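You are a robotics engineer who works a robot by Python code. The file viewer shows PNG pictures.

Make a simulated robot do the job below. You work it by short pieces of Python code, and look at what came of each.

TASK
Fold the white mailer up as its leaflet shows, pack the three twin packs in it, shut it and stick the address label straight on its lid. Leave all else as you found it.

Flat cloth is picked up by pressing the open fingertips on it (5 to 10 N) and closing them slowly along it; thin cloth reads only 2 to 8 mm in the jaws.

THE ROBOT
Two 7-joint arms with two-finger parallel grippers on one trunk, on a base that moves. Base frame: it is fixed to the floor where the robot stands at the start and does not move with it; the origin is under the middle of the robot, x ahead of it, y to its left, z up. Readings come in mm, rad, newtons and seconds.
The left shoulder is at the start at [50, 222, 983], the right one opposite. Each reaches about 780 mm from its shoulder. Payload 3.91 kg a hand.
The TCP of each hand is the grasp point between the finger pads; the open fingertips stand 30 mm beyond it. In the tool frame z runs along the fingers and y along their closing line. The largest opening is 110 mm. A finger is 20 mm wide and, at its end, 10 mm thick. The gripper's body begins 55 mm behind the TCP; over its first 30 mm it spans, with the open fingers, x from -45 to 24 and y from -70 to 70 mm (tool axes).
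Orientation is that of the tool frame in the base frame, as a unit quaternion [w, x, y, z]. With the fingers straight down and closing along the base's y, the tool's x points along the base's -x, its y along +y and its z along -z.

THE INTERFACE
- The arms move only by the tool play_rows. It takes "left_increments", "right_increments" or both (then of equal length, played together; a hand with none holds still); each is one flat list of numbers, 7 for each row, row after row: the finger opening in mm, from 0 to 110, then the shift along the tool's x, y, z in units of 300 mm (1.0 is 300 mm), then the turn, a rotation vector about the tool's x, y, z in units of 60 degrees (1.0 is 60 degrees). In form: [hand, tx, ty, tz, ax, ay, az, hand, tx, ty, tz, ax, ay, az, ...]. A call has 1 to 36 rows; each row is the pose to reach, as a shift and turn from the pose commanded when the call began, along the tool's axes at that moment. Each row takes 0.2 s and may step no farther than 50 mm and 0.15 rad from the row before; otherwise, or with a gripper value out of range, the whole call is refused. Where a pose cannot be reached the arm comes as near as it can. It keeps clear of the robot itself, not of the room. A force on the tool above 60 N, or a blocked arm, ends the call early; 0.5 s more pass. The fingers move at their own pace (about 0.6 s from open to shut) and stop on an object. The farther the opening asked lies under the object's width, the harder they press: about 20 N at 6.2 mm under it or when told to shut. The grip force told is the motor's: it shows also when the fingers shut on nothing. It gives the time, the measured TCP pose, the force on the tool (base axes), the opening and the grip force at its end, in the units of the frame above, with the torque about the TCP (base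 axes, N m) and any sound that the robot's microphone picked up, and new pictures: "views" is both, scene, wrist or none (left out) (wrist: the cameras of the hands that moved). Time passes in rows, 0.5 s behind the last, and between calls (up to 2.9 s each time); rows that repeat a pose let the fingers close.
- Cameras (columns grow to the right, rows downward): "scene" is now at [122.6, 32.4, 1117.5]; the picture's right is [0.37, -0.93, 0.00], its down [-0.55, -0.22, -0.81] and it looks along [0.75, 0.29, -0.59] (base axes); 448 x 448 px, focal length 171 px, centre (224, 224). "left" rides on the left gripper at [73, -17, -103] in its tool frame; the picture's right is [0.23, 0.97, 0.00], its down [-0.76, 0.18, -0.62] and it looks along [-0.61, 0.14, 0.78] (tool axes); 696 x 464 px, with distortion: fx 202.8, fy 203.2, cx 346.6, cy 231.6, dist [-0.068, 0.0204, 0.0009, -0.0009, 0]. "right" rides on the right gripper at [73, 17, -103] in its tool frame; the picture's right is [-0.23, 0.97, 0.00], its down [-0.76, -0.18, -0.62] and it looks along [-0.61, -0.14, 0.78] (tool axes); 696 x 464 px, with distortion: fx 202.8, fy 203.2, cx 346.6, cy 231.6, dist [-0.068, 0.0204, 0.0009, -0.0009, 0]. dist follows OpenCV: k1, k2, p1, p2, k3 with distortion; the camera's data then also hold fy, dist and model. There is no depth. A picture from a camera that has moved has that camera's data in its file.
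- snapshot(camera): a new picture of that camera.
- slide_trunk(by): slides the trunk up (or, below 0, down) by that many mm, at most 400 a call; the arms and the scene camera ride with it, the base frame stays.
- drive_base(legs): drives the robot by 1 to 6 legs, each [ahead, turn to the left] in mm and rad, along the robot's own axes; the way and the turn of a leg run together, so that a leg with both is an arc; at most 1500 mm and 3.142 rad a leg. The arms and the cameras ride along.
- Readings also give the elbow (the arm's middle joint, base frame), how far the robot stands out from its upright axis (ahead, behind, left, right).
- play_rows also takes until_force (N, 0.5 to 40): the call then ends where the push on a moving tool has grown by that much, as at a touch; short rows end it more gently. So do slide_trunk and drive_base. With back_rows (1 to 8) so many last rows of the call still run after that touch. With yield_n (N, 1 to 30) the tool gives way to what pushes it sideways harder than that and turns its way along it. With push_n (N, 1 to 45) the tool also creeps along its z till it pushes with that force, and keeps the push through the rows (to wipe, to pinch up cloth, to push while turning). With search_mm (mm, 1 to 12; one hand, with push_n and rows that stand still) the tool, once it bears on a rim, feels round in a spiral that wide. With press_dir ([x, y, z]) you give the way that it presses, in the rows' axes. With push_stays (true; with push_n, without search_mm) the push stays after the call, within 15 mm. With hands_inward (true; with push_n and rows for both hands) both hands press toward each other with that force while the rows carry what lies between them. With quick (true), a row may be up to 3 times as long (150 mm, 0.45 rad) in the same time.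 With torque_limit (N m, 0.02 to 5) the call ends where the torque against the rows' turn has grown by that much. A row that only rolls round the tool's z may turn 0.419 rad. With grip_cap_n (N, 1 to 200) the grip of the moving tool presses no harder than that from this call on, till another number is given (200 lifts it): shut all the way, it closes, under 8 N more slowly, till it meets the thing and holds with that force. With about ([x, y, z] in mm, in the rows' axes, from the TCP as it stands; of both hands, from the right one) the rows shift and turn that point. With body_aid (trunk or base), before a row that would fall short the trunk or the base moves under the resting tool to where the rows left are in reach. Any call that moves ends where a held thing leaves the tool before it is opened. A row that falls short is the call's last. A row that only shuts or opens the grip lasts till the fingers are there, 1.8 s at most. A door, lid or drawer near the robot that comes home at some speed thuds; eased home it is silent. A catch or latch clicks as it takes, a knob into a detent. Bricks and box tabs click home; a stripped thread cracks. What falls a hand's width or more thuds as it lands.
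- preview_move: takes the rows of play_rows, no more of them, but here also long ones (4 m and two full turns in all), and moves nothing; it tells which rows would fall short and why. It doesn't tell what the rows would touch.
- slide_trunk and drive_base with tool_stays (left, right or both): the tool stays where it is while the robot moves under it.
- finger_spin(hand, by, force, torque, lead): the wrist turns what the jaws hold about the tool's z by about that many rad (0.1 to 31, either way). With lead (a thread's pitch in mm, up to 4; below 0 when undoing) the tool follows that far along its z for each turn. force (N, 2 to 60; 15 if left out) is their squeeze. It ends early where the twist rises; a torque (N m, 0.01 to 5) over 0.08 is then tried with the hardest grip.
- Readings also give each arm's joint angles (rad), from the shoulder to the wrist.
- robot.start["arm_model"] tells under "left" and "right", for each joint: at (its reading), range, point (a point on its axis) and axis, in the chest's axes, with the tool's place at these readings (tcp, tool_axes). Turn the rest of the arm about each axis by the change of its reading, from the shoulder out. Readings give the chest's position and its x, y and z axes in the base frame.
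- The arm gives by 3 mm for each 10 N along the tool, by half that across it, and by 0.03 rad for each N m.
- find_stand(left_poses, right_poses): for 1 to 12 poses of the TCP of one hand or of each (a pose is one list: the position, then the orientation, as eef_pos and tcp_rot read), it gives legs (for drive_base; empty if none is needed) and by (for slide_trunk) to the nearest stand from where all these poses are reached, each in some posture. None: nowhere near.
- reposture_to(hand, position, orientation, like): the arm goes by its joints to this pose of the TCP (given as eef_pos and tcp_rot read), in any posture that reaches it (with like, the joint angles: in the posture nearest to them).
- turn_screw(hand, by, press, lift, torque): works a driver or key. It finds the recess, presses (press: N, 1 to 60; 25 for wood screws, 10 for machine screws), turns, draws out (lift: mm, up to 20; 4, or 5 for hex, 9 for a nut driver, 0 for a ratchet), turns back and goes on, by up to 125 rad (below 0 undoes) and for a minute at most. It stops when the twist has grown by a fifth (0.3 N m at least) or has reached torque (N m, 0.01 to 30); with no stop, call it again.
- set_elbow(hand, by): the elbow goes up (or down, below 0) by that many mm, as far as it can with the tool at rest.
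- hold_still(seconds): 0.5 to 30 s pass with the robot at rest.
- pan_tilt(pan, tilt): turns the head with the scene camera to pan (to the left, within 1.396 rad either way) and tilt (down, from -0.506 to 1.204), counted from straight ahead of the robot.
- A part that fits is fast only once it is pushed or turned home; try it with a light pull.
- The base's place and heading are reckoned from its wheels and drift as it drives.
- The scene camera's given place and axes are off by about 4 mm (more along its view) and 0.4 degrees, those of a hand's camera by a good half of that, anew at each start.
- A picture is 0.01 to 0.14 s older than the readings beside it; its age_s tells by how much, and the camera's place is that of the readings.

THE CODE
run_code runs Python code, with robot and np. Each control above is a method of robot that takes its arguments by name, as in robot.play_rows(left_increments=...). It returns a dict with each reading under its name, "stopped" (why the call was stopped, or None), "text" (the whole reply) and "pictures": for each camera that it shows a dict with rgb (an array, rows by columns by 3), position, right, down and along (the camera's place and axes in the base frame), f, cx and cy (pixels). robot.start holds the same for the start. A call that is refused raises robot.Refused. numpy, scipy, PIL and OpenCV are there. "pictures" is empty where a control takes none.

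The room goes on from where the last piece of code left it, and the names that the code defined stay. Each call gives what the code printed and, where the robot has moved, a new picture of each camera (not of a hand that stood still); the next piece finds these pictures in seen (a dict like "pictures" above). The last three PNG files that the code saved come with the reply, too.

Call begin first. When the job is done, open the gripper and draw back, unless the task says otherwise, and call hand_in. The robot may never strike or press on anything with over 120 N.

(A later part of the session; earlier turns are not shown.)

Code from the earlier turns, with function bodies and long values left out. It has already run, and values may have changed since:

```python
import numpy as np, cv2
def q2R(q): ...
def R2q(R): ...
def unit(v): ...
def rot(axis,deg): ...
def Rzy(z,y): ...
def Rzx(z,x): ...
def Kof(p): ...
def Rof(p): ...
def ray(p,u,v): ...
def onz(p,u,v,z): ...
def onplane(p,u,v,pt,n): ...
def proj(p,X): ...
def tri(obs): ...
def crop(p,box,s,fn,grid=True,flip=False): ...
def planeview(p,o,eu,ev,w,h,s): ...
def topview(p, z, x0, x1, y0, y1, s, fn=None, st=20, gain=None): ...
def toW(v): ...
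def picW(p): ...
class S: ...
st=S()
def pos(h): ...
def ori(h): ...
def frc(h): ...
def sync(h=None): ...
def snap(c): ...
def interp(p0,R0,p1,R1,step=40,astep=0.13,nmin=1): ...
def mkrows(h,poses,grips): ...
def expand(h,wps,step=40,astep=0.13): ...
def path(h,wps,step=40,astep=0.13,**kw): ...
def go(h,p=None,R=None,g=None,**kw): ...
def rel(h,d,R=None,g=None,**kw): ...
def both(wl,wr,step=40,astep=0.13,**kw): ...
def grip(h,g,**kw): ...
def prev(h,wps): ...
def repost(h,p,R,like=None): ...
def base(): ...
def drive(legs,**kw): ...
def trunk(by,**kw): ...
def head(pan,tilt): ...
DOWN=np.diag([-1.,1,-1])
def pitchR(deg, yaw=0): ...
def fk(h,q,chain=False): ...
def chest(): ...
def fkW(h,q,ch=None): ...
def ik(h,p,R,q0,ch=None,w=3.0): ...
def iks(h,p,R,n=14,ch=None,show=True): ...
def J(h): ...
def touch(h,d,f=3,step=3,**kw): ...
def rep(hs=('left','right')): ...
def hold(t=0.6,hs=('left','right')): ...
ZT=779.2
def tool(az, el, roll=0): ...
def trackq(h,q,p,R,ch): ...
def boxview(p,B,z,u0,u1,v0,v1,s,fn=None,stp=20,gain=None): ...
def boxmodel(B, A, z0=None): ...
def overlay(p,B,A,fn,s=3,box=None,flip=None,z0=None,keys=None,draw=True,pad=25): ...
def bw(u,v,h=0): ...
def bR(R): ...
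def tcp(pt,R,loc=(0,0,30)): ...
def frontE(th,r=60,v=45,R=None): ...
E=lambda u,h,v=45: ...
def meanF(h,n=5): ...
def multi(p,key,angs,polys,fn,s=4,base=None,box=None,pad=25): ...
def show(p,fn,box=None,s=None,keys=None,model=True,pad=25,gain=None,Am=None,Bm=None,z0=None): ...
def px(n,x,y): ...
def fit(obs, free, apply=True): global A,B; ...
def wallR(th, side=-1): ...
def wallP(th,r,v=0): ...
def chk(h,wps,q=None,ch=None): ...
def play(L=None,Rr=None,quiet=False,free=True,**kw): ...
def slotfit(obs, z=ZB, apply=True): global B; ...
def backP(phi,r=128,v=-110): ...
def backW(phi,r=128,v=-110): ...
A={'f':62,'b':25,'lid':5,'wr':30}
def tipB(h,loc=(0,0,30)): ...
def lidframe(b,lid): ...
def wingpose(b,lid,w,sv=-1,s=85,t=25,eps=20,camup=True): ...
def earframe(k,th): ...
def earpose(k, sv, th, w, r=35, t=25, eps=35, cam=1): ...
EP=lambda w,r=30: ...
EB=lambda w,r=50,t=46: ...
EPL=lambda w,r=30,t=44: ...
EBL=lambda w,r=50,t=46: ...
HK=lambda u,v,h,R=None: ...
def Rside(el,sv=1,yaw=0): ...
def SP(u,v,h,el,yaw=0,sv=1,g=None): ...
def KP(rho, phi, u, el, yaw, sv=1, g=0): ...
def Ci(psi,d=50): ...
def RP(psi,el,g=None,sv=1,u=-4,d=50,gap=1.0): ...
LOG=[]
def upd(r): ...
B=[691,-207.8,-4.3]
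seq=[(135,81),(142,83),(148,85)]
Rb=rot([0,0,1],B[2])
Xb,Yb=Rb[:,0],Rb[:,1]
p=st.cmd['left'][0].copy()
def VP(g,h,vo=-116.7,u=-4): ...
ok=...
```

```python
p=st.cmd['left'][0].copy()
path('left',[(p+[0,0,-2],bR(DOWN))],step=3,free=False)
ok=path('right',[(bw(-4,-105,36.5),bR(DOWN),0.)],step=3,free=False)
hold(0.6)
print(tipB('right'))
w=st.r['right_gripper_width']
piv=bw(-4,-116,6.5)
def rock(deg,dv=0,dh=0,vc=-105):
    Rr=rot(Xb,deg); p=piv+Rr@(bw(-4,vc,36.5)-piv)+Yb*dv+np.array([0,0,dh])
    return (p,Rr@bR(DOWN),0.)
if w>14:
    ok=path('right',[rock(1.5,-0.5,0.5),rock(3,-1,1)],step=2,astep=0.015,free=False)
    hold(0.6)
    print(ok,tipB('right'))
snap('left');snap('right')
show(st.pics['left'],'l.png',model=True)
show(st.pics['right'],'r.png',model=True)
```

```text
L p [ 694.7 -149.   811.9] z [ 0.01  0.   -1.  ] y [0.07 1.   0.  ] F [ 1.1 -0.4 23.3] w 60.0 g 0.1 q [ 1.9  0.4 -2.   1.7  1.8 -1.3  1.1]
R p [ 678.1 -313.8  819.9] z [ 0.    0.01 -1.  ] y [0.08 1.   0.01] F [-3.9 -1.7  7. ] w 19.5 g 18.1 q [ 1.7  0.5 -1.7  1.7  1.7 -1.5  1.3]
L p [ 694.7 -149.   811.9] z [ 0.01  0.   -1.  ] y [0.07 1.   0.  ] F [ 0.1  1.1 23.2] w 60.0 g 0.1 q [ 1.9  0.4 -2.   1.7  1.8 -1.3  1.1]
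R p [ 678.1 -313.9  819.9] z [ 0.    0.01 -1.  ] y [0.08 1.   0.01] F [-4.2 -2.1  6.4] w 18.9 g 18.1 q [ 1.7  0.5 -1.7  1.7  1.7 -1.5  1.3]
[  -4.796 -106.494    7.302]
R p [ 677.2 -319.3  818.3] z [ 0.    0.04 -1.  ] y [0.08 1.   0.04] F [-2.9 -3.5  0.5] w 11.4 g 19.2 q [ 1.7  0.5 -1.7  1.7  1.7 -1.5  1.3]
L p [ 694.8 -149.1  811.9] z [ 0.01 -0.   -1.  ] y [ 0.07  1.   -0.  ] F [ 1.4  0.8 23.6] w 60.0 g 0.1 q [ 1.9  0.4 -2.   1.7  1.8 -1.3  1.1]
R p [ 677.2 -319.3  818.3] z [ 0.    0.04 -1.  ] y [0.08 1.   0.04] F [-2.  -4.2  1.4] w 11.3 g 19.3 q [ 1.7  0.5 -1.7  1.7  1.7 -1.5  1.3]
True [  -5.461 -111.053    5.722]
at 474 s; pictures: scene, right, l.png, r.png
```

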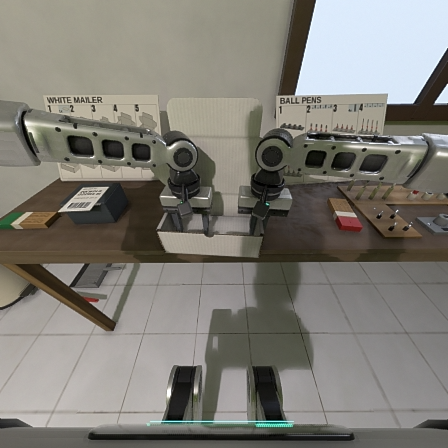

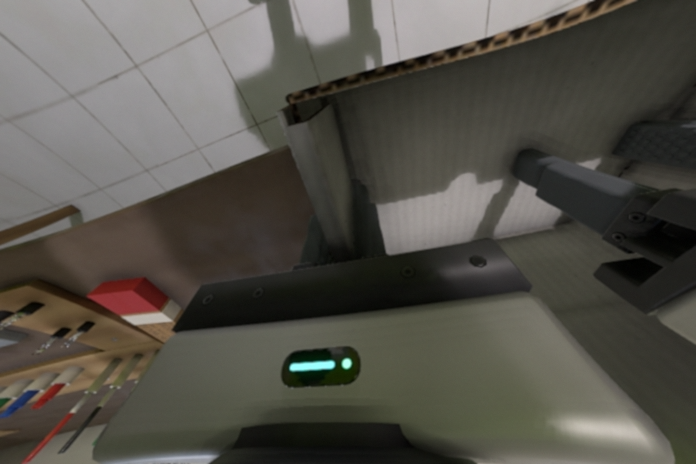

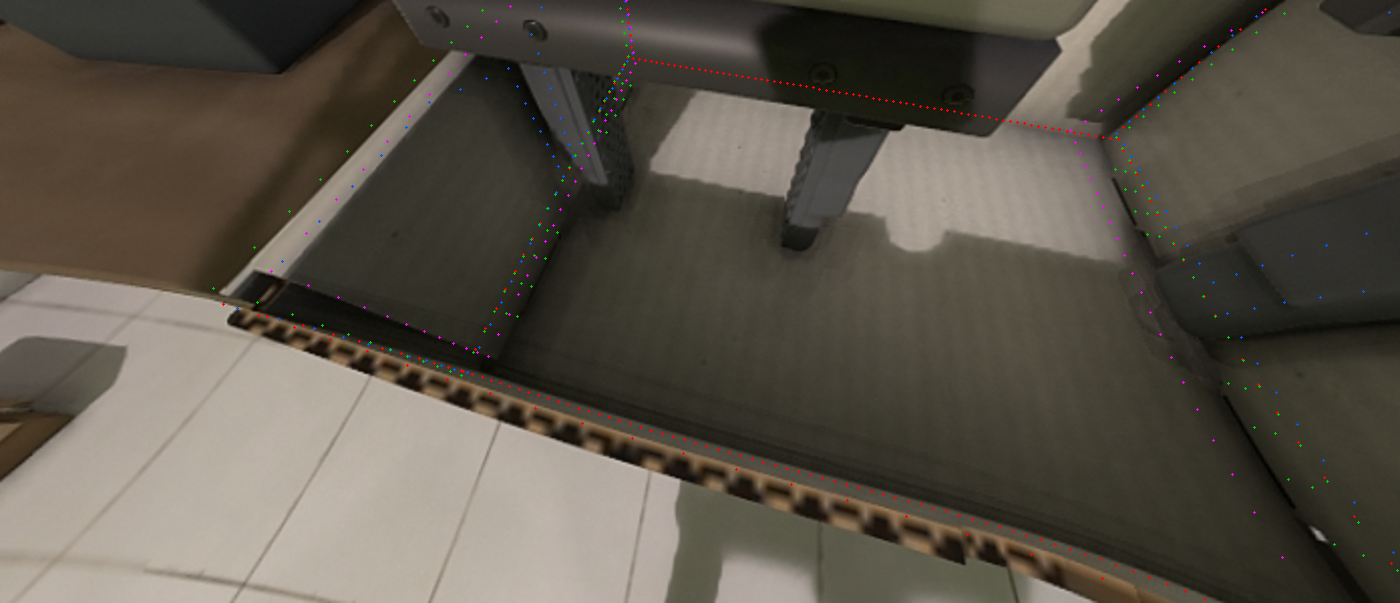

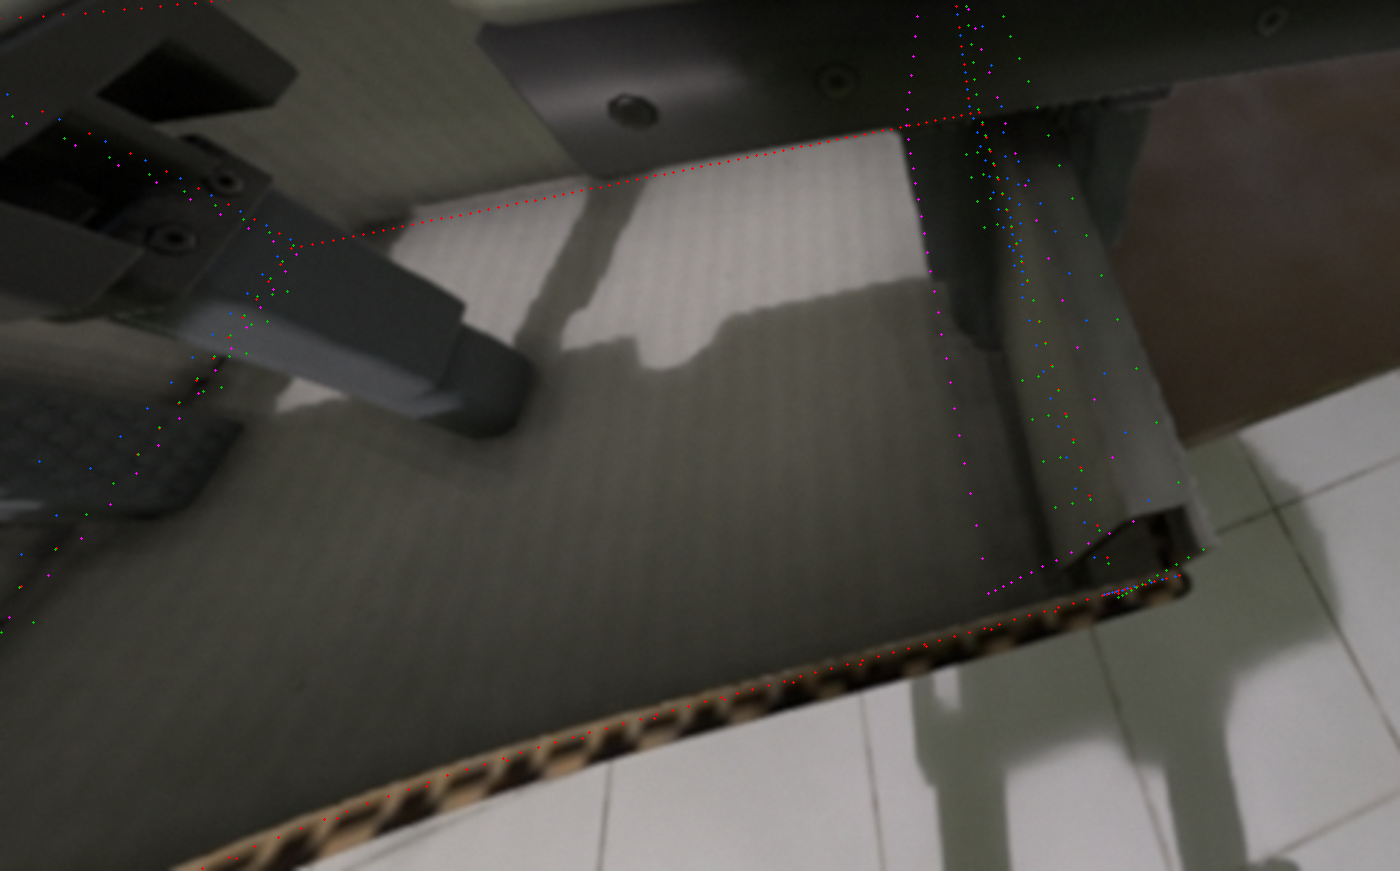

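```python
ok=path('right',[(bw(-4,-111.5,37),bR(DOWN),0.)],step=1.5,astep=0.015,free=False)
hold(0.6); print(tipB('right'))
for h in (33,30,27):
    ok=path('right',[(bw(-4,-111.5,h),bR(DOWN),0.)],step=1.5,astep=0.015,free=False)
    print(h,ok,tipB('right'))
    if not ok or 'click' in LOG[-1]: break
snap('left');snap('right')
A.update(rr=90,ir=90)
show(st.pics['left'],'l.png',model=False)
show(st.pics['right'],'r.png',model=True)
```

```text
R p [ 677.2 -319.7  818.2] z [-0.    0.01 -1.  ] y [0.08 1.   0.01] F [0.9 3.6 3.4] w 9.2 g 15.1 q [ 1.7  0.5 -1.7  1.7  1.7 -1.5  1.3]
L p [ 694.8 -149.1  811.9] z [ 0.01 -0.   -1.  ] y [ 0.07  1.   -0.  ] F [ 0.   0.1 23.4] w 60.0 g 0.0 q [ 1.9  0.4 -2.   1.7  1.8 -1.3  1.1]
R p [ 677.1 -319.8  818.2] z [-0.  0. -1.] y [0.08 1.   0.  ] F [-0.6  3.6  3. ] w 9.0 g 14.7 q [ 1.7  0.5 -1.7  1.7  1.7 -1.5  1.3]
[  -5.478 -112.649    5.6  ]
R p [ 677.1 -319.8  818. ] z [-0.  0. -1.] y [0.08 1.   0.  ] F [-1.   1.7  9.5] w 9.4 g 14.8 q [ 1.7  0.5 -1.7  1.7  1.7 -1.5  1.3]
33 True [  -5.478 -112.649    5.4  ]
   **  heard: click, click
R p [ 677.3 -318.2  817.7] z [ 0.  0. -1.] y [0.08 1.   0.  ] F [-1.8  1.2 12.5] w 9.2 g 15.6 q [ 1.7  0.5 -1.7  1.7  1.7 -1.5  1.3]
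   >> heard: click, click
30 True [  -5.347 -110.969    5.1  ]
at 477 s; pictures: scene, l.png, r.png
```

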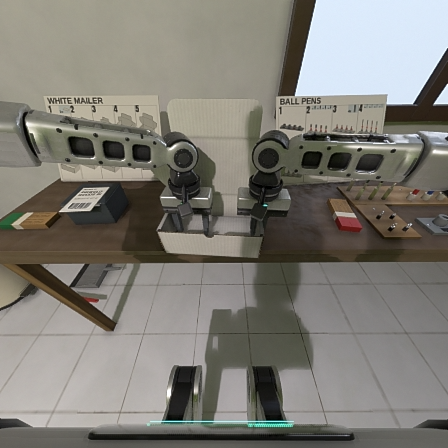

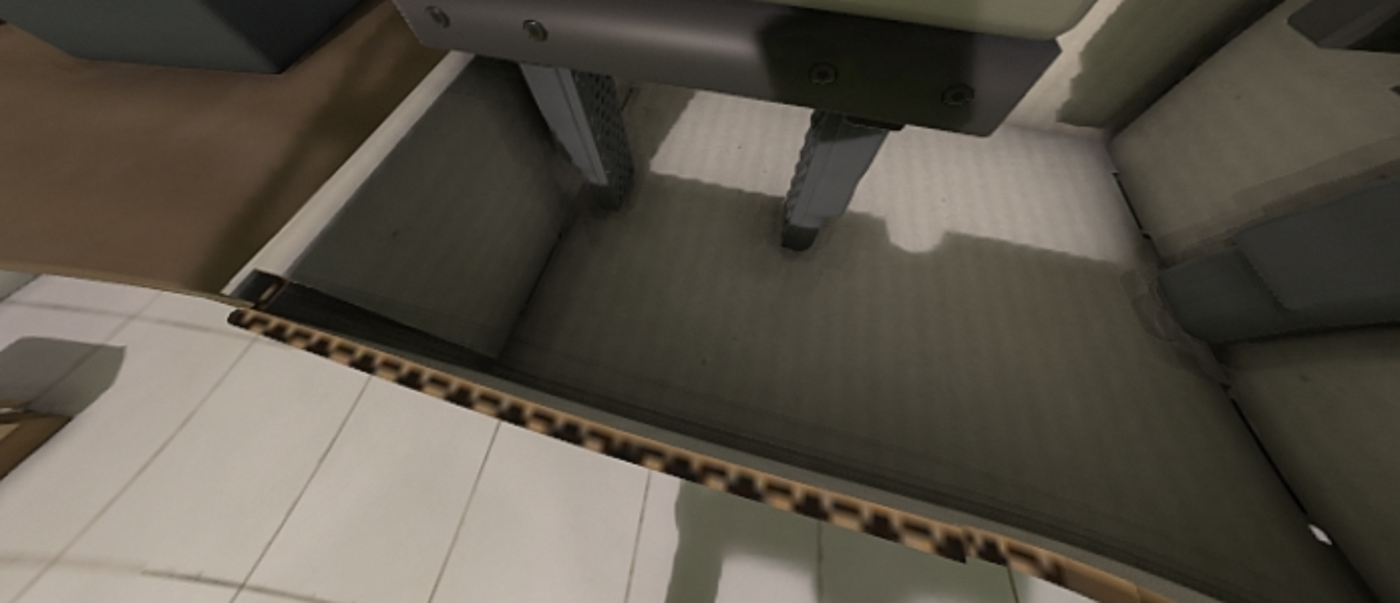

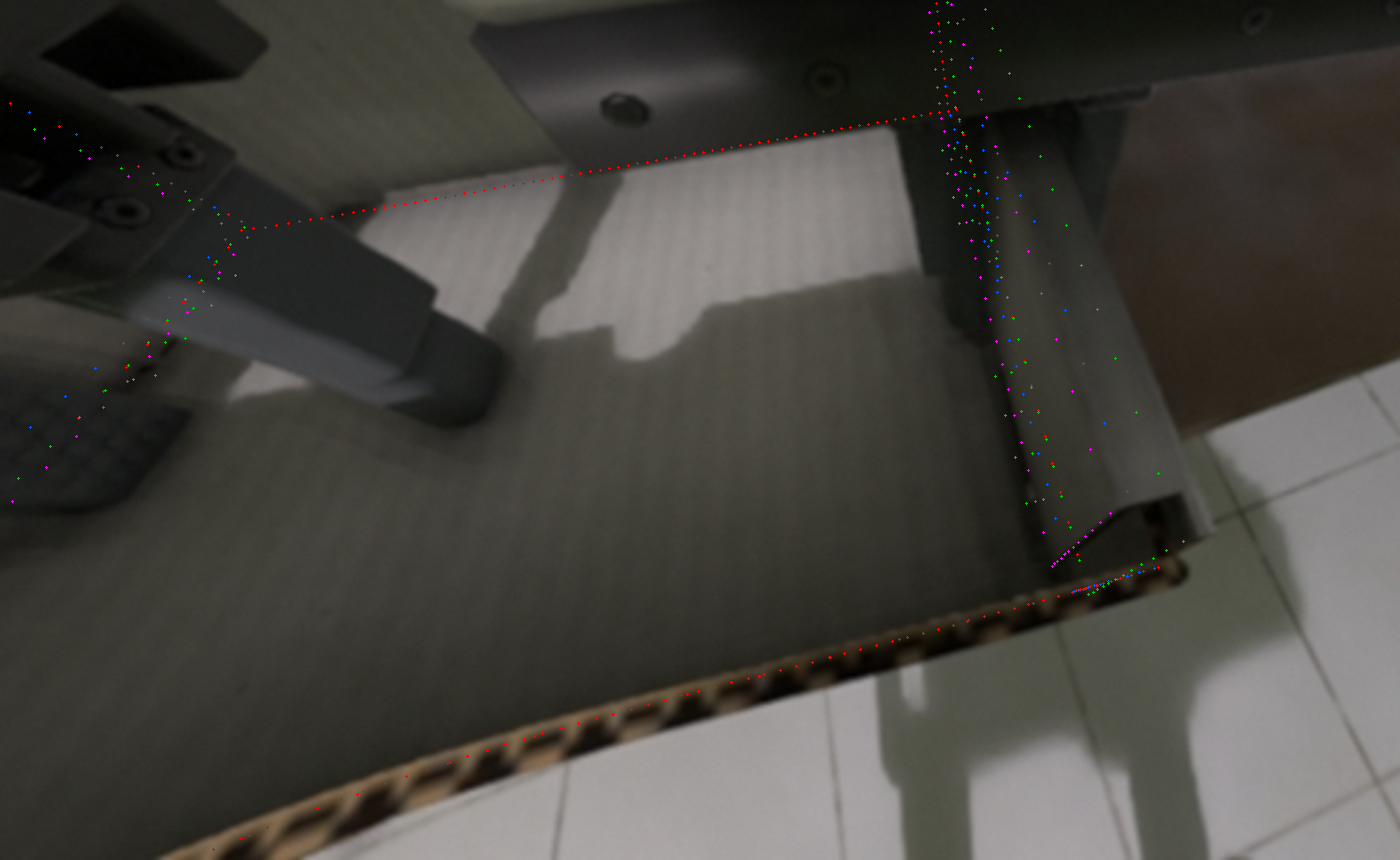

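```python
path('right',[(bw(-4,-111.3,35.5),bR(DOWN),0.)],step=2,free=False)
path('left',[(bw(-2,60,45),bR(DOWN)),(bw(-25,55,150),bR(DOWN))],step=20)
Bold=list(B)
B[:]=[724,-215,0]
path('right',[(bw(-4,-111.3,35.8),bR(DOWN),0.)],step=4,astep=0.012,free=False)
hold(0.6)
grip('right',30)
path('right',[(bw(-4,-111.3,130),bR(DOWN),30.)],step=15)
snap('left');snap('right');snap('scene')
show(st.pics['left'],'l.png',model=True)
show(st.pics['right'],'r.png',model=True)
```

```text
R p [ 677.3 -318.2  817.7] z [ 0.  0. -1.] y [0.08 1.   0.  ] F [0.8 2.7 2.9] w 9.4 g 14.6 q [ 1.7  0.5 -1.7  1.7  1.7 -1.5  1.3]
L p [ 670.1 -149.6  931.4] z [-0. -0. -1.] y [ 0.07  1.   -0.  ] F [0.4 0.2 1. ] w 60.3 g 0.0 q [ 2.1  0.5 -1.8  1.7  2.  -1.5  1.1]
R p [ 719.  -327.6  818.8] z [ 0.  0. -1.] y [-0.  1.  0.] F [-0.6 -0.5  3. ] w 9.4 g 14.6 q [ 1.7  0.5 -1.7  1.6  1.7 -1.5  1.1]
L p [ 670.  -150.5  932.3] z [ 0.  0. -1.] y [0.07 1.   0.  ] F [-0.1  0.  -0.1] w 60.3 g 0.1 q [ 2.1  0.5 -1.8  1.7  2.  -1.5  1.1]
R p [ 719.  -327.6  818.8] z [ 0.  0. -1.] y [-0.  1.  0.] F [-1.  -0.1  2.1] w 9.4 g 14.3 q [ 1.7  0.5 -1.7  1.6  1.7 -1.5  1.1]
R p [ 719.  -327.6  818.9] z [ 0.  0. -1.] y [-0.  1.  0.] F [ 0.3  0.4 -1.2] w 30.2 g 0.0 q [ 1.7  0.5 -1.7  1.6  1.7 -1.5  1.1]
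R p [ 718.8 -326.3  912.5] z [ 0.  0. -1.] y [-0.  1.  0.] F [0.7 0.6 0. ] w 30.2 g 0.1 q [ 1.8  0.4 -1.6  1.5  1.8 -1.7  1. ]
at 486 s; pictures: scene, right, left, l.png, r.png
```

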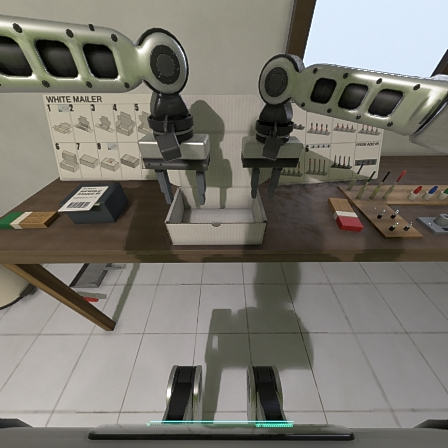

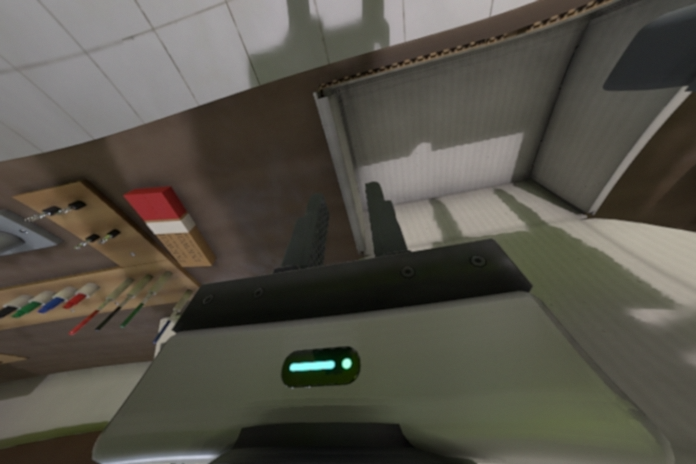

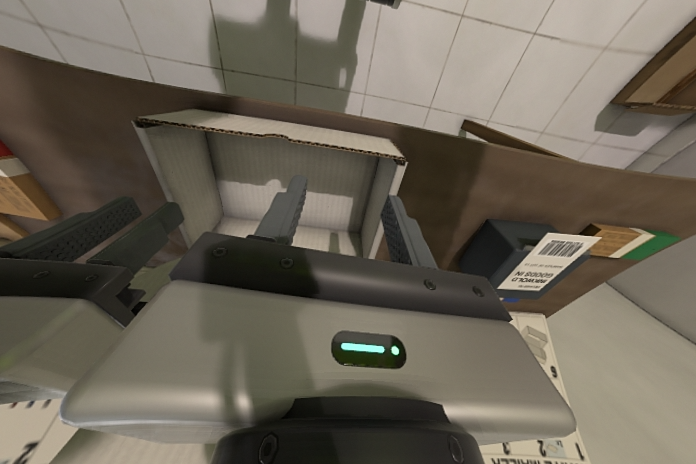

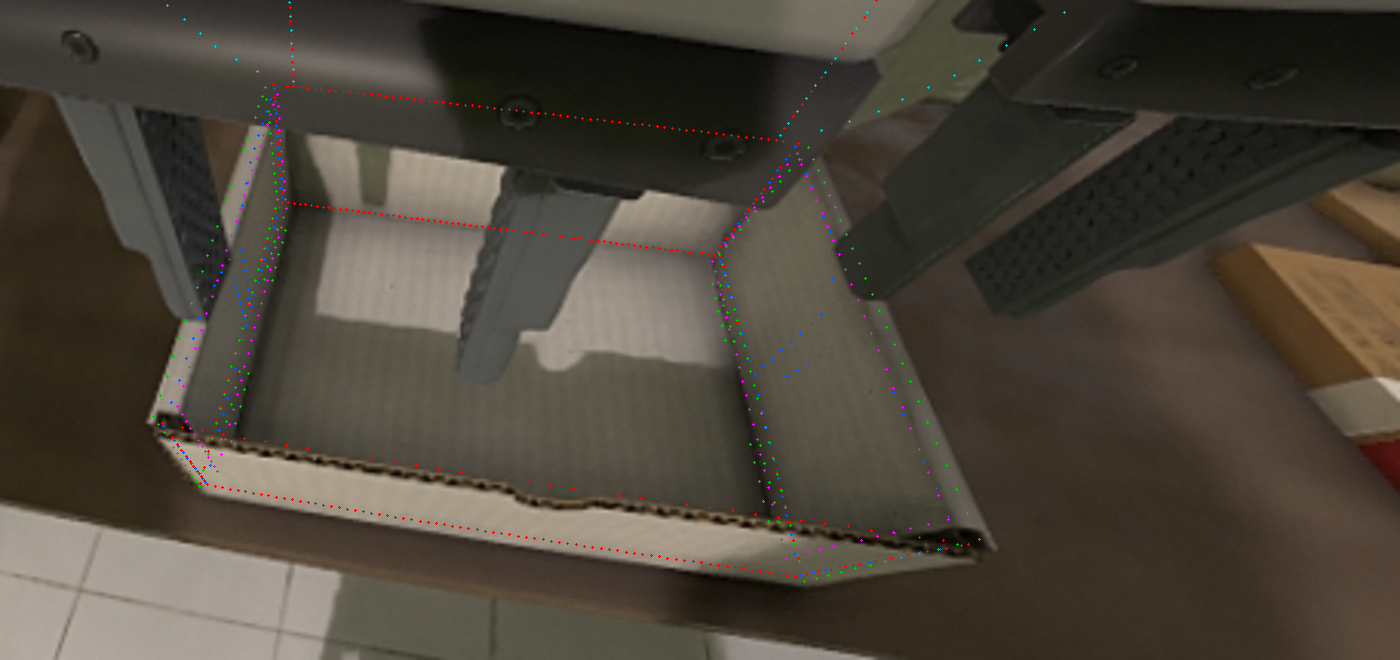

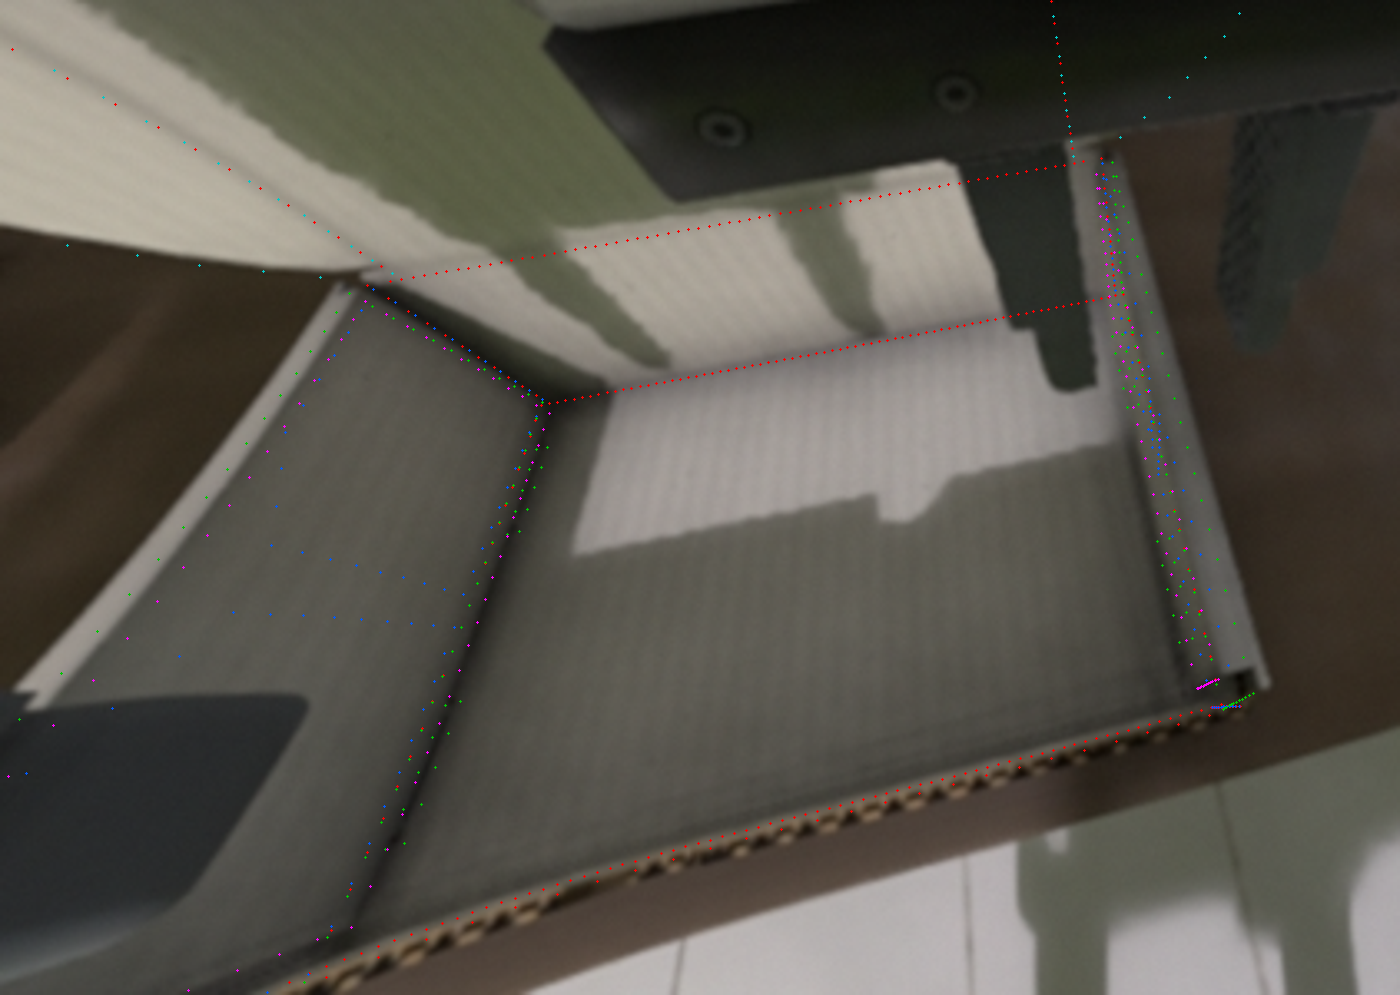

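```python
wl=[([660,-60,960],DOWN,90.),([680,150,960],DOWN,90.),([720,300,940],DOWN,90.)]
wr=[([700,-380,940],DOWN,90.),([750,-520,930],DOWN,90.),([790,-605,910],DOWN,90.)]
chk('left',wl);chk('right',wr)
both(wl,wr,step=35)
head(0,1.0)
snap('left');snap('right')
show(st.pics['left'],'l.png',model=False,box=(150,40,560,300))
show(st.pics['right'],'r.png',model=False,box=(150,40,560,300))
```

```text
[660. -60. 960.] [ 2.1  0.7 -1.7  1.8  2.  -1.7  1. ] err 0.0 m 0.3 elb [ 501.  176. 1102.] wr [ 660.  -60. 1150.]
   [680. 150. 960.] [ 2.1  1.1 -1.8  1.6  1.8 -1.9  0.5] err 0.0 m 0.14 elb [ 425.  252. 1061.] wr [ 680.  150. 1150.]
   [720. 300. 940.] [ 2.   1.1 -1.7  0.9  1.6 -1.9 -0.1] err 0.0 m 0.13 elb [ 449.  241. 1050.] wr [ 720.  300. 1130.]
   [ 700. -380.  940.] [ 2.   0.6 -1.7  1.6  1.9 -1.7  1. ] err 0.0 m 0.33 elb [ 525. -607. 1093.] wr [ 700. -380. 1130.]
   [ 750. -520.  930.] [ 1.9  0.8 -1.7  1.4  1.8 -1.7  0.6] err 0.0 m 0.27 elb [ 499. -652. 1068.] wr [ 750. -520. 1120.]
   [ 790. -605.  910.] [ 1.8  0.8 -1.7  1.   1.7 -1.7  0.2] err 0.0 m 0.26 elb [ 509. -648. 1048.] wr [ 790. -605. 1100.]
L p [720.1 301.6 939.5] z [-0.   -0.01 -1.  ] y [ 0.    1.   -0.01] F [ 0.  -0.3  0.5] w 90.1 g 0.0 q [ 2.1  1.  -2.   0.9  1.7 -1.8 -0.2]
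R p [ 789.4 -604.9  906.6] z [ 0.  0. -1.] y [-0.  1.  0.] F [ 0.3  1.  -0.9] w 89.8 g 0.2 q [ 1.8  0.8 -1.6  1.   1.7 -1.7  0.2]
at 490 s; pictures: scene, right, left, l.png, r.png
```

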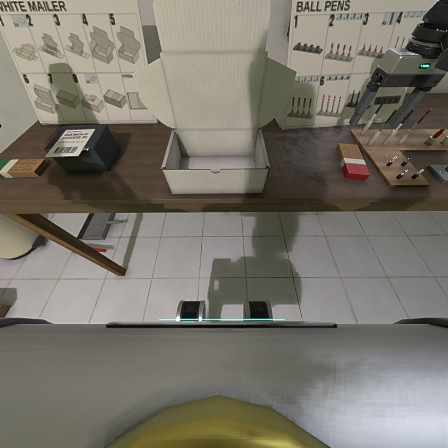

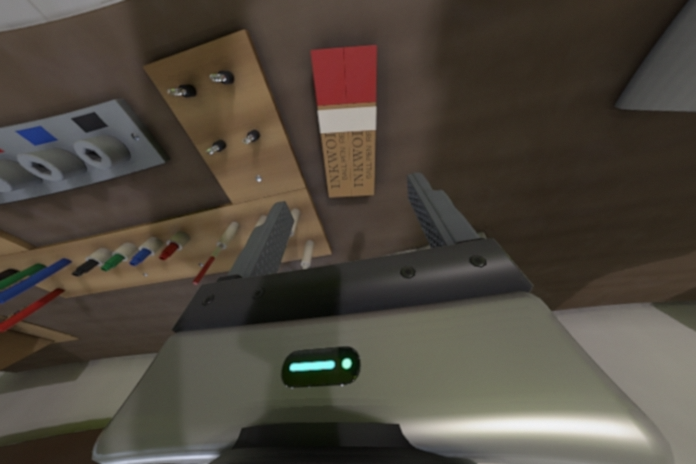

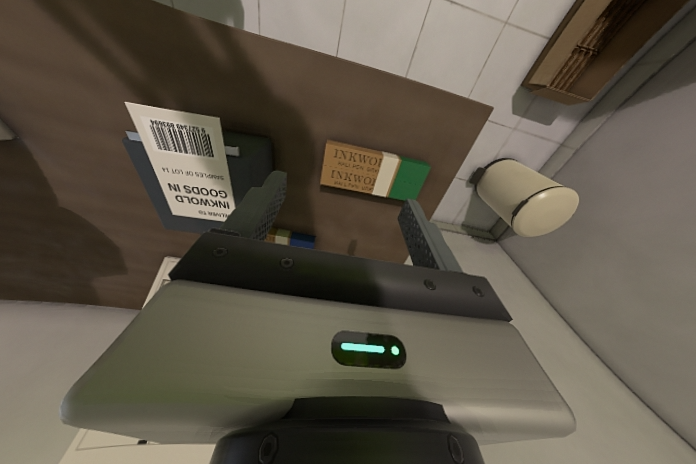

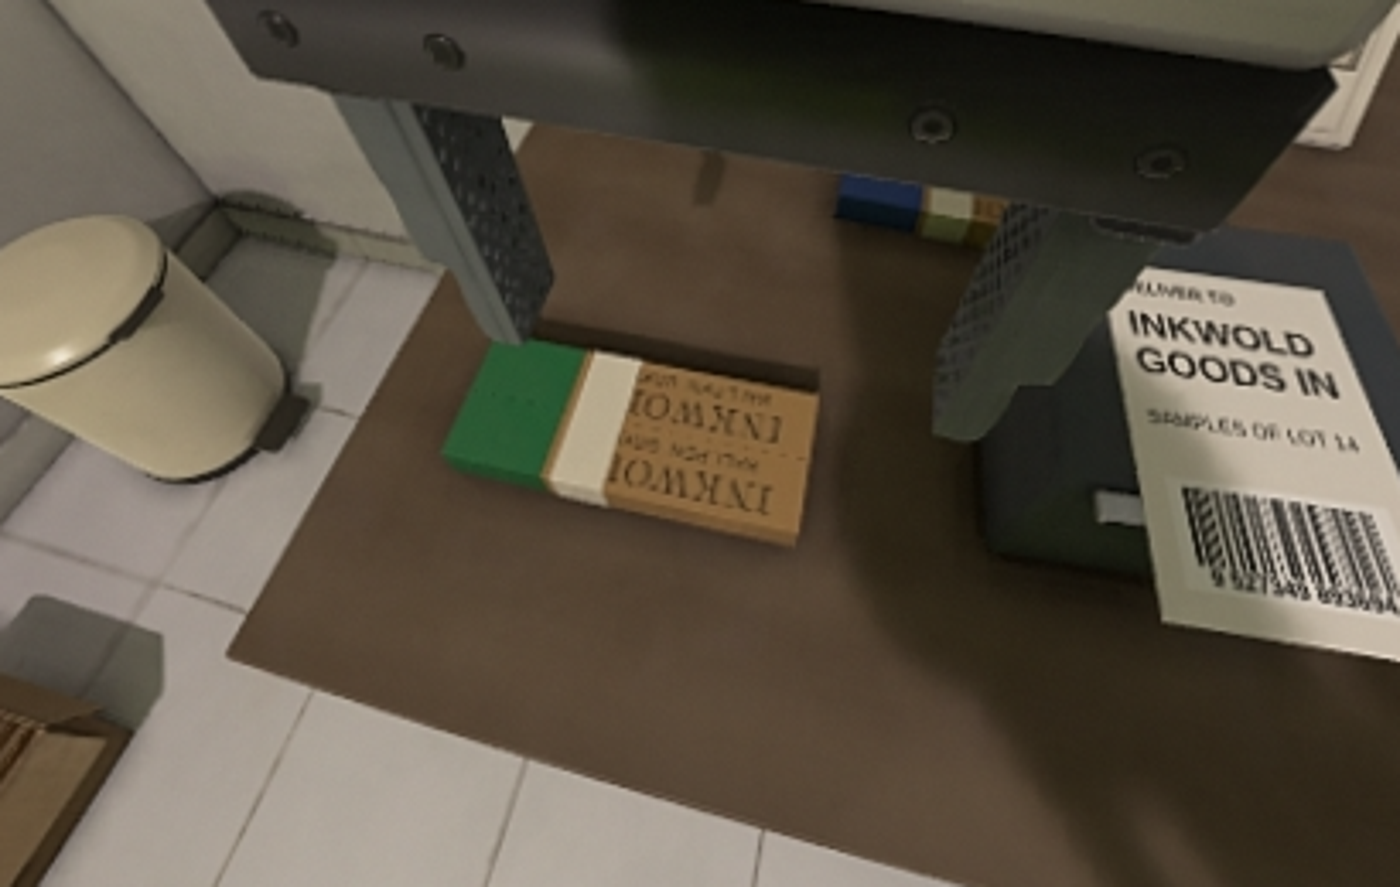

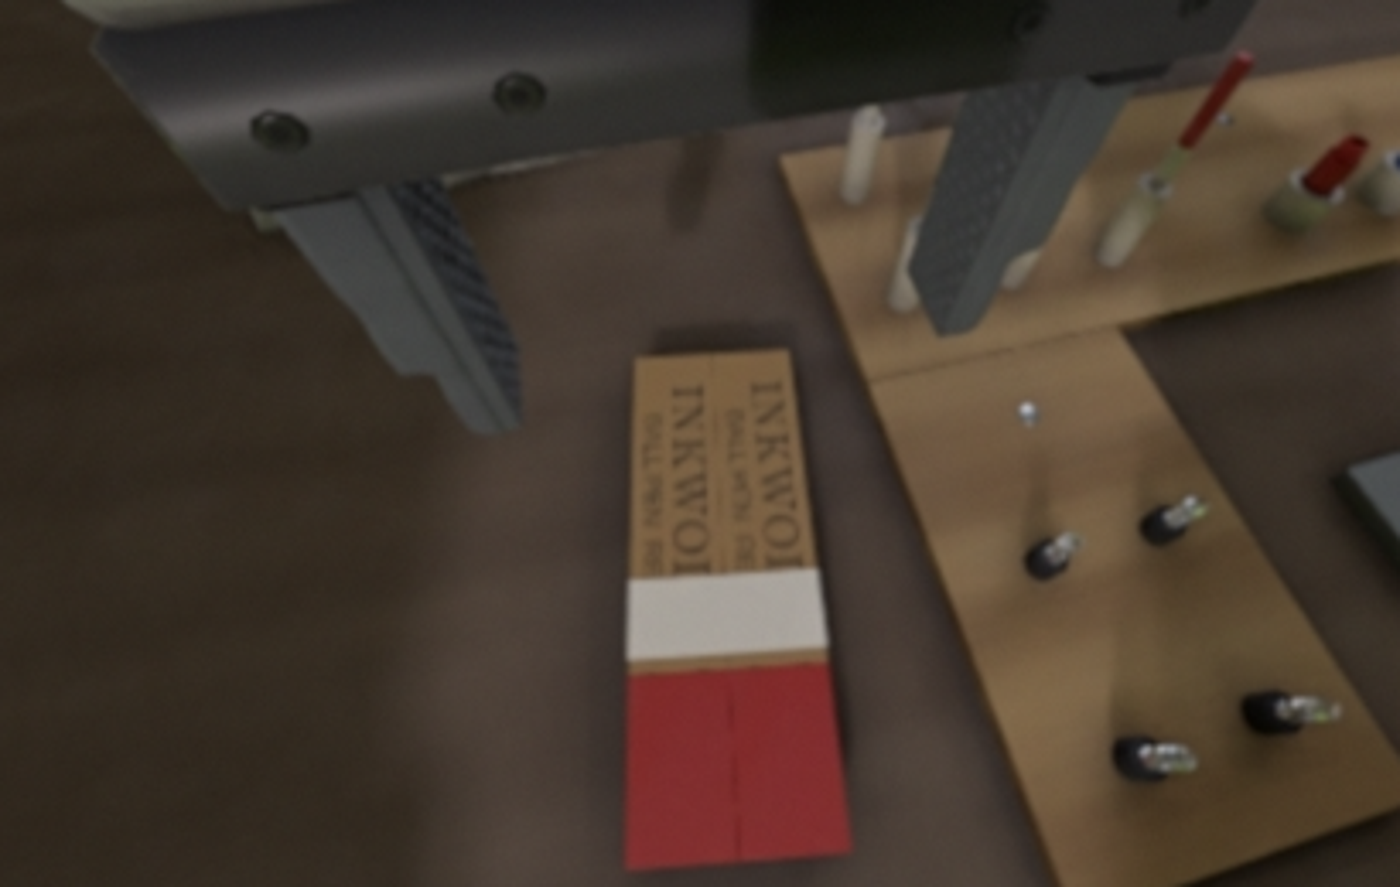

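```python
t=px('l',443,455); print(type(t),len(t),[type(x) for x in t])
def W(n,x,y,z):
    t=px(n,x,y); return onz(*t,z).round(1)
print('green bottom front', W('l',445,467,ZT),W('l',796,545,ZT))
for z in (ZT+18,ZT+22,ZT+26):
    print(z-ZT,'green',[W('l',*c,z)[:2] for c in [(442,452),(799,534),(819,392),(497,338)]])
    print('    red',[W('r',*c,z)[:2] for c in [(626,869),(851,850),(789,349),(636,357)]])
print('tray',[W('r',*c,ZT+8)[:2] for c in [(1060,884),(872,382),(780,157)]])
print('pegs',[W('r',*c,ZT+8)[:2] for c in [(1132,760),(1043,562),(903,305),(853,198)]])
print('blue front bottom',W('l',837,218,ZT),W('l',990,250,ZT), W('l',840,198,ZT+22))
print('disp',W('l',990,553,ZT),W('l',1150,580,ZT))
print('table corner',W('l',228,656,ZT),W('l',960,886,ZT))
```

```text
<class 'tuple'> 3 [<class 'dict'>, <class 'float'>, <class 'float'>]
green bottom front [713.3 410.2 779.2] [716.5 273.3 779.2]
18.0 green [array([713.6, 405.1]), array([715.5, 273.6]), array([768.9, 274.8]), array([762.7, 405.2])]
    red [array([ 704.9, -559.7]), array([ 696.5, -611.1]), array([ 827.4, -633.8]), array([ 836.3, -582.3])]
22.0 green [array([712.6, 403.1]), array([714.4, 273.7]), array([766.9, 274.9]), array([760.8, 403.2])]
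    red [array([ 705.2, -560.2]), array([ 696.9, -610.7]), array([ 825.4, -632.9]), array([ 834. , -582.4])]
26.0 green [array([711.5, 401.1]), array([713.3, 273.9]), array([765., 275.]), array([758.9, 401.2])]
    red [array([ 705.4, -560.7]), array([ 697.4, -610.2]), array([ 823.3, -632. ]), array([ 831.8, -582.5])]
tray [array([ 677.7, -658.7]), array([ 813.5, -660.5]), array([ 926.2, -659.1])]
pegs [array([ 695., -689.]), array([ 745.1, -689.9]), array([ 840.7, -682.9]), array([ 895.7, -682.5])]
blue front bottom [871.7 279.  779.2] [868.5 204.8 779.2] [865.2 279.5 801.2]
disp [728.6 204.5 779.2] [731.  148.1 779.2]
table corner [635.3 452.9 779.2] [634.  211.8 779.2]
at 490 s; pictures: none, as the robot has not moved
```

```python
head(0,0.75)
Rr=rot([0,0,1],-9.8)@DOWN
path('right',[([765.4,-596.6,880],Rr,74.),([765.4,-596.6,845],Rr,74.)],step=15)
snap('right')
show(st.pics['right'],'r.png',model=False,box=(150,0,560,300))
topview(st.pics['right'],ZT+22,670,880,-700,-520,4,'t.png')
```

```text
R p [ 762.8 -596.5  844.7] z [-0. -0. -1.] y [ 0.17  0.99 -0.  ] F [ 0.6 -0.6 -1.1] w 73.7 g 0.2 q [ 1.7  0.9 -1.7  1.3  1.6 -1.6  0.5]
at 493 s; pictures: scene, right, r.png, t.png
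```

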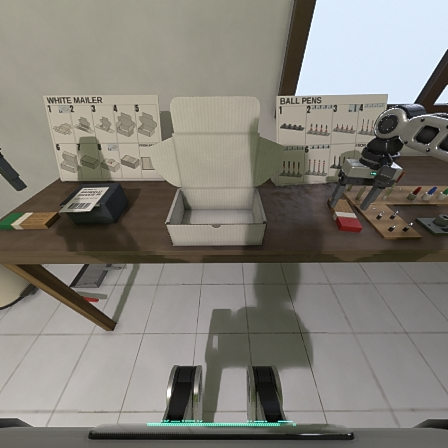

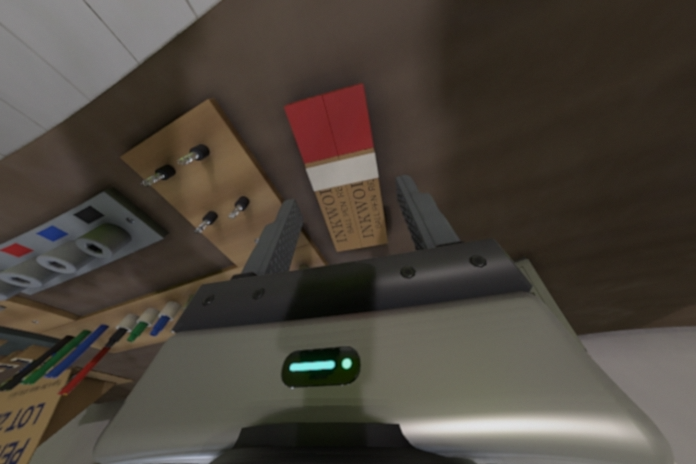

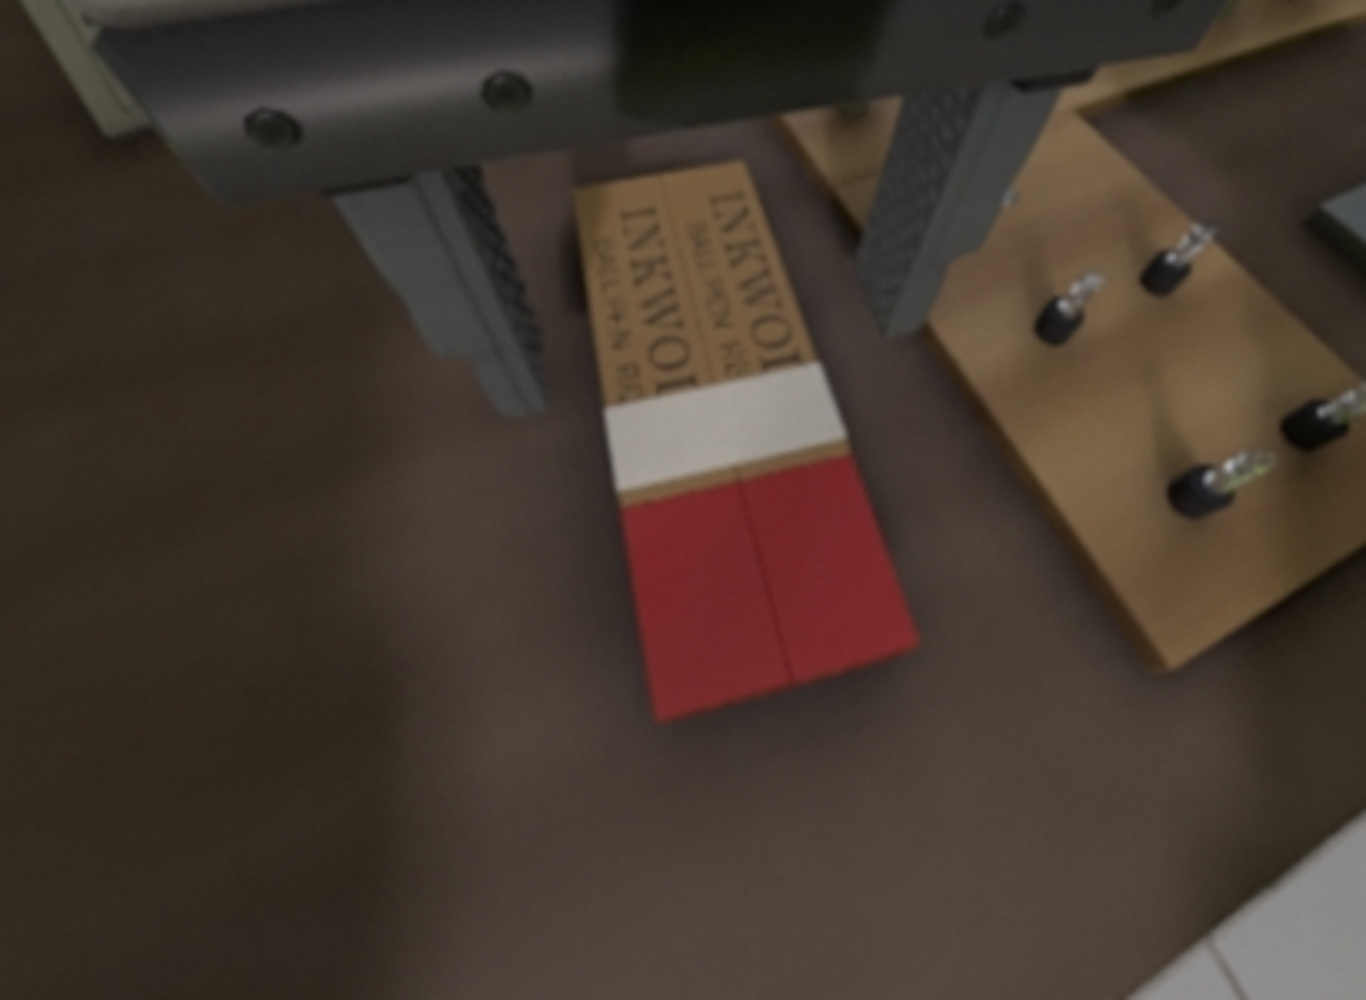

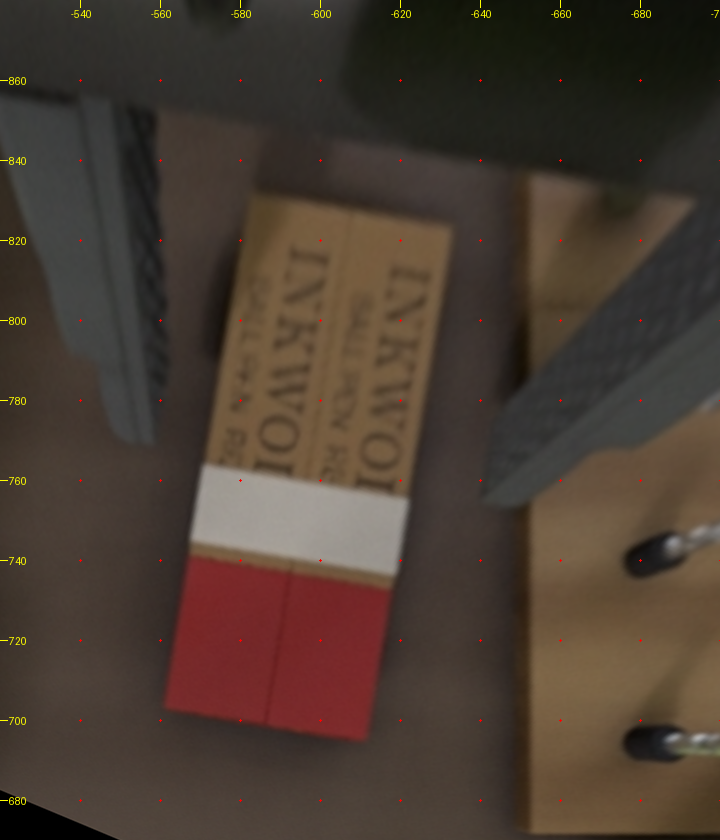

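```python
path('right',[([765,-597.2,830],Rr,68.),([765,-597.2,813.5],Rr,68.)],step=8)
grip('right',0)
hold(0.6,('right',)); pg=pos('right').copy(); print('grasp',pg)
path('right',[([765,-597.2,850],Rr),([745,-570,930],Rr)],step=15,free=False)
hold(1.0,('right',)); print(st.r['text'].split('right_mean')[1][:50])
snap('right')
show(st.pics['right'],'r.png',model=False,box=(150,0,560,300))
```

```text
R p [ 763.4 -597.6  813.3] z [ 0. -0. -1.] y [ 0.17  0.99 -0.  ] F [0.1 0.1 0. ] w 67.5 g 0.1 q [ 1.6  0.9 -1.7  1.3  1.6 -1.6  0.5]
R p [ 763.3 -597.5  813.3] z [ 0. -0. -1.] y [ 0.17  0.99 -0.  ] F [0.3 0.1 0.2] w 51.5 g 19.7 q [ 1.6  0.9 -1.7  1.3  1.6 -1.6  0.5]
R p [ 763.3 -597.5  813.3] z [ 0. -0. -1.] y [ 0.17  0.99 -0.  ] F [ 0.7  0.2 -0.9] w 51.5 g 19.6 q [ 1.6  0.9 -1.7  1.3  1.6 -1.6  0.5]
grasp [ 763.33  -597.464  813.3  ]
R p [ 743.1 -568.8  930.7] z [ 0.  0. -1.] y [0.17 0.99 0.  ] F [ 0.3 -0.4 -0.8] w 51.5 g 20.3 q [ 1.9  0.9 -1.6  1.3  1.7 -1.8  0.6]
R p [ 743.2 -569.2  930.2] z [ 0.  0. -1.] y [0.17 0.99 0.  ] F [ 0.2 -0.1 -0.8] w 51.5 g 20.0 q [ 1.9  0.9 -1.6  1.3  1.7 -1.8  0.6]
 force: [0.19, -0.03, -0.51]
right_ft_torque: [0.0
at 500 s; pictures: scene, right, r.png
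```

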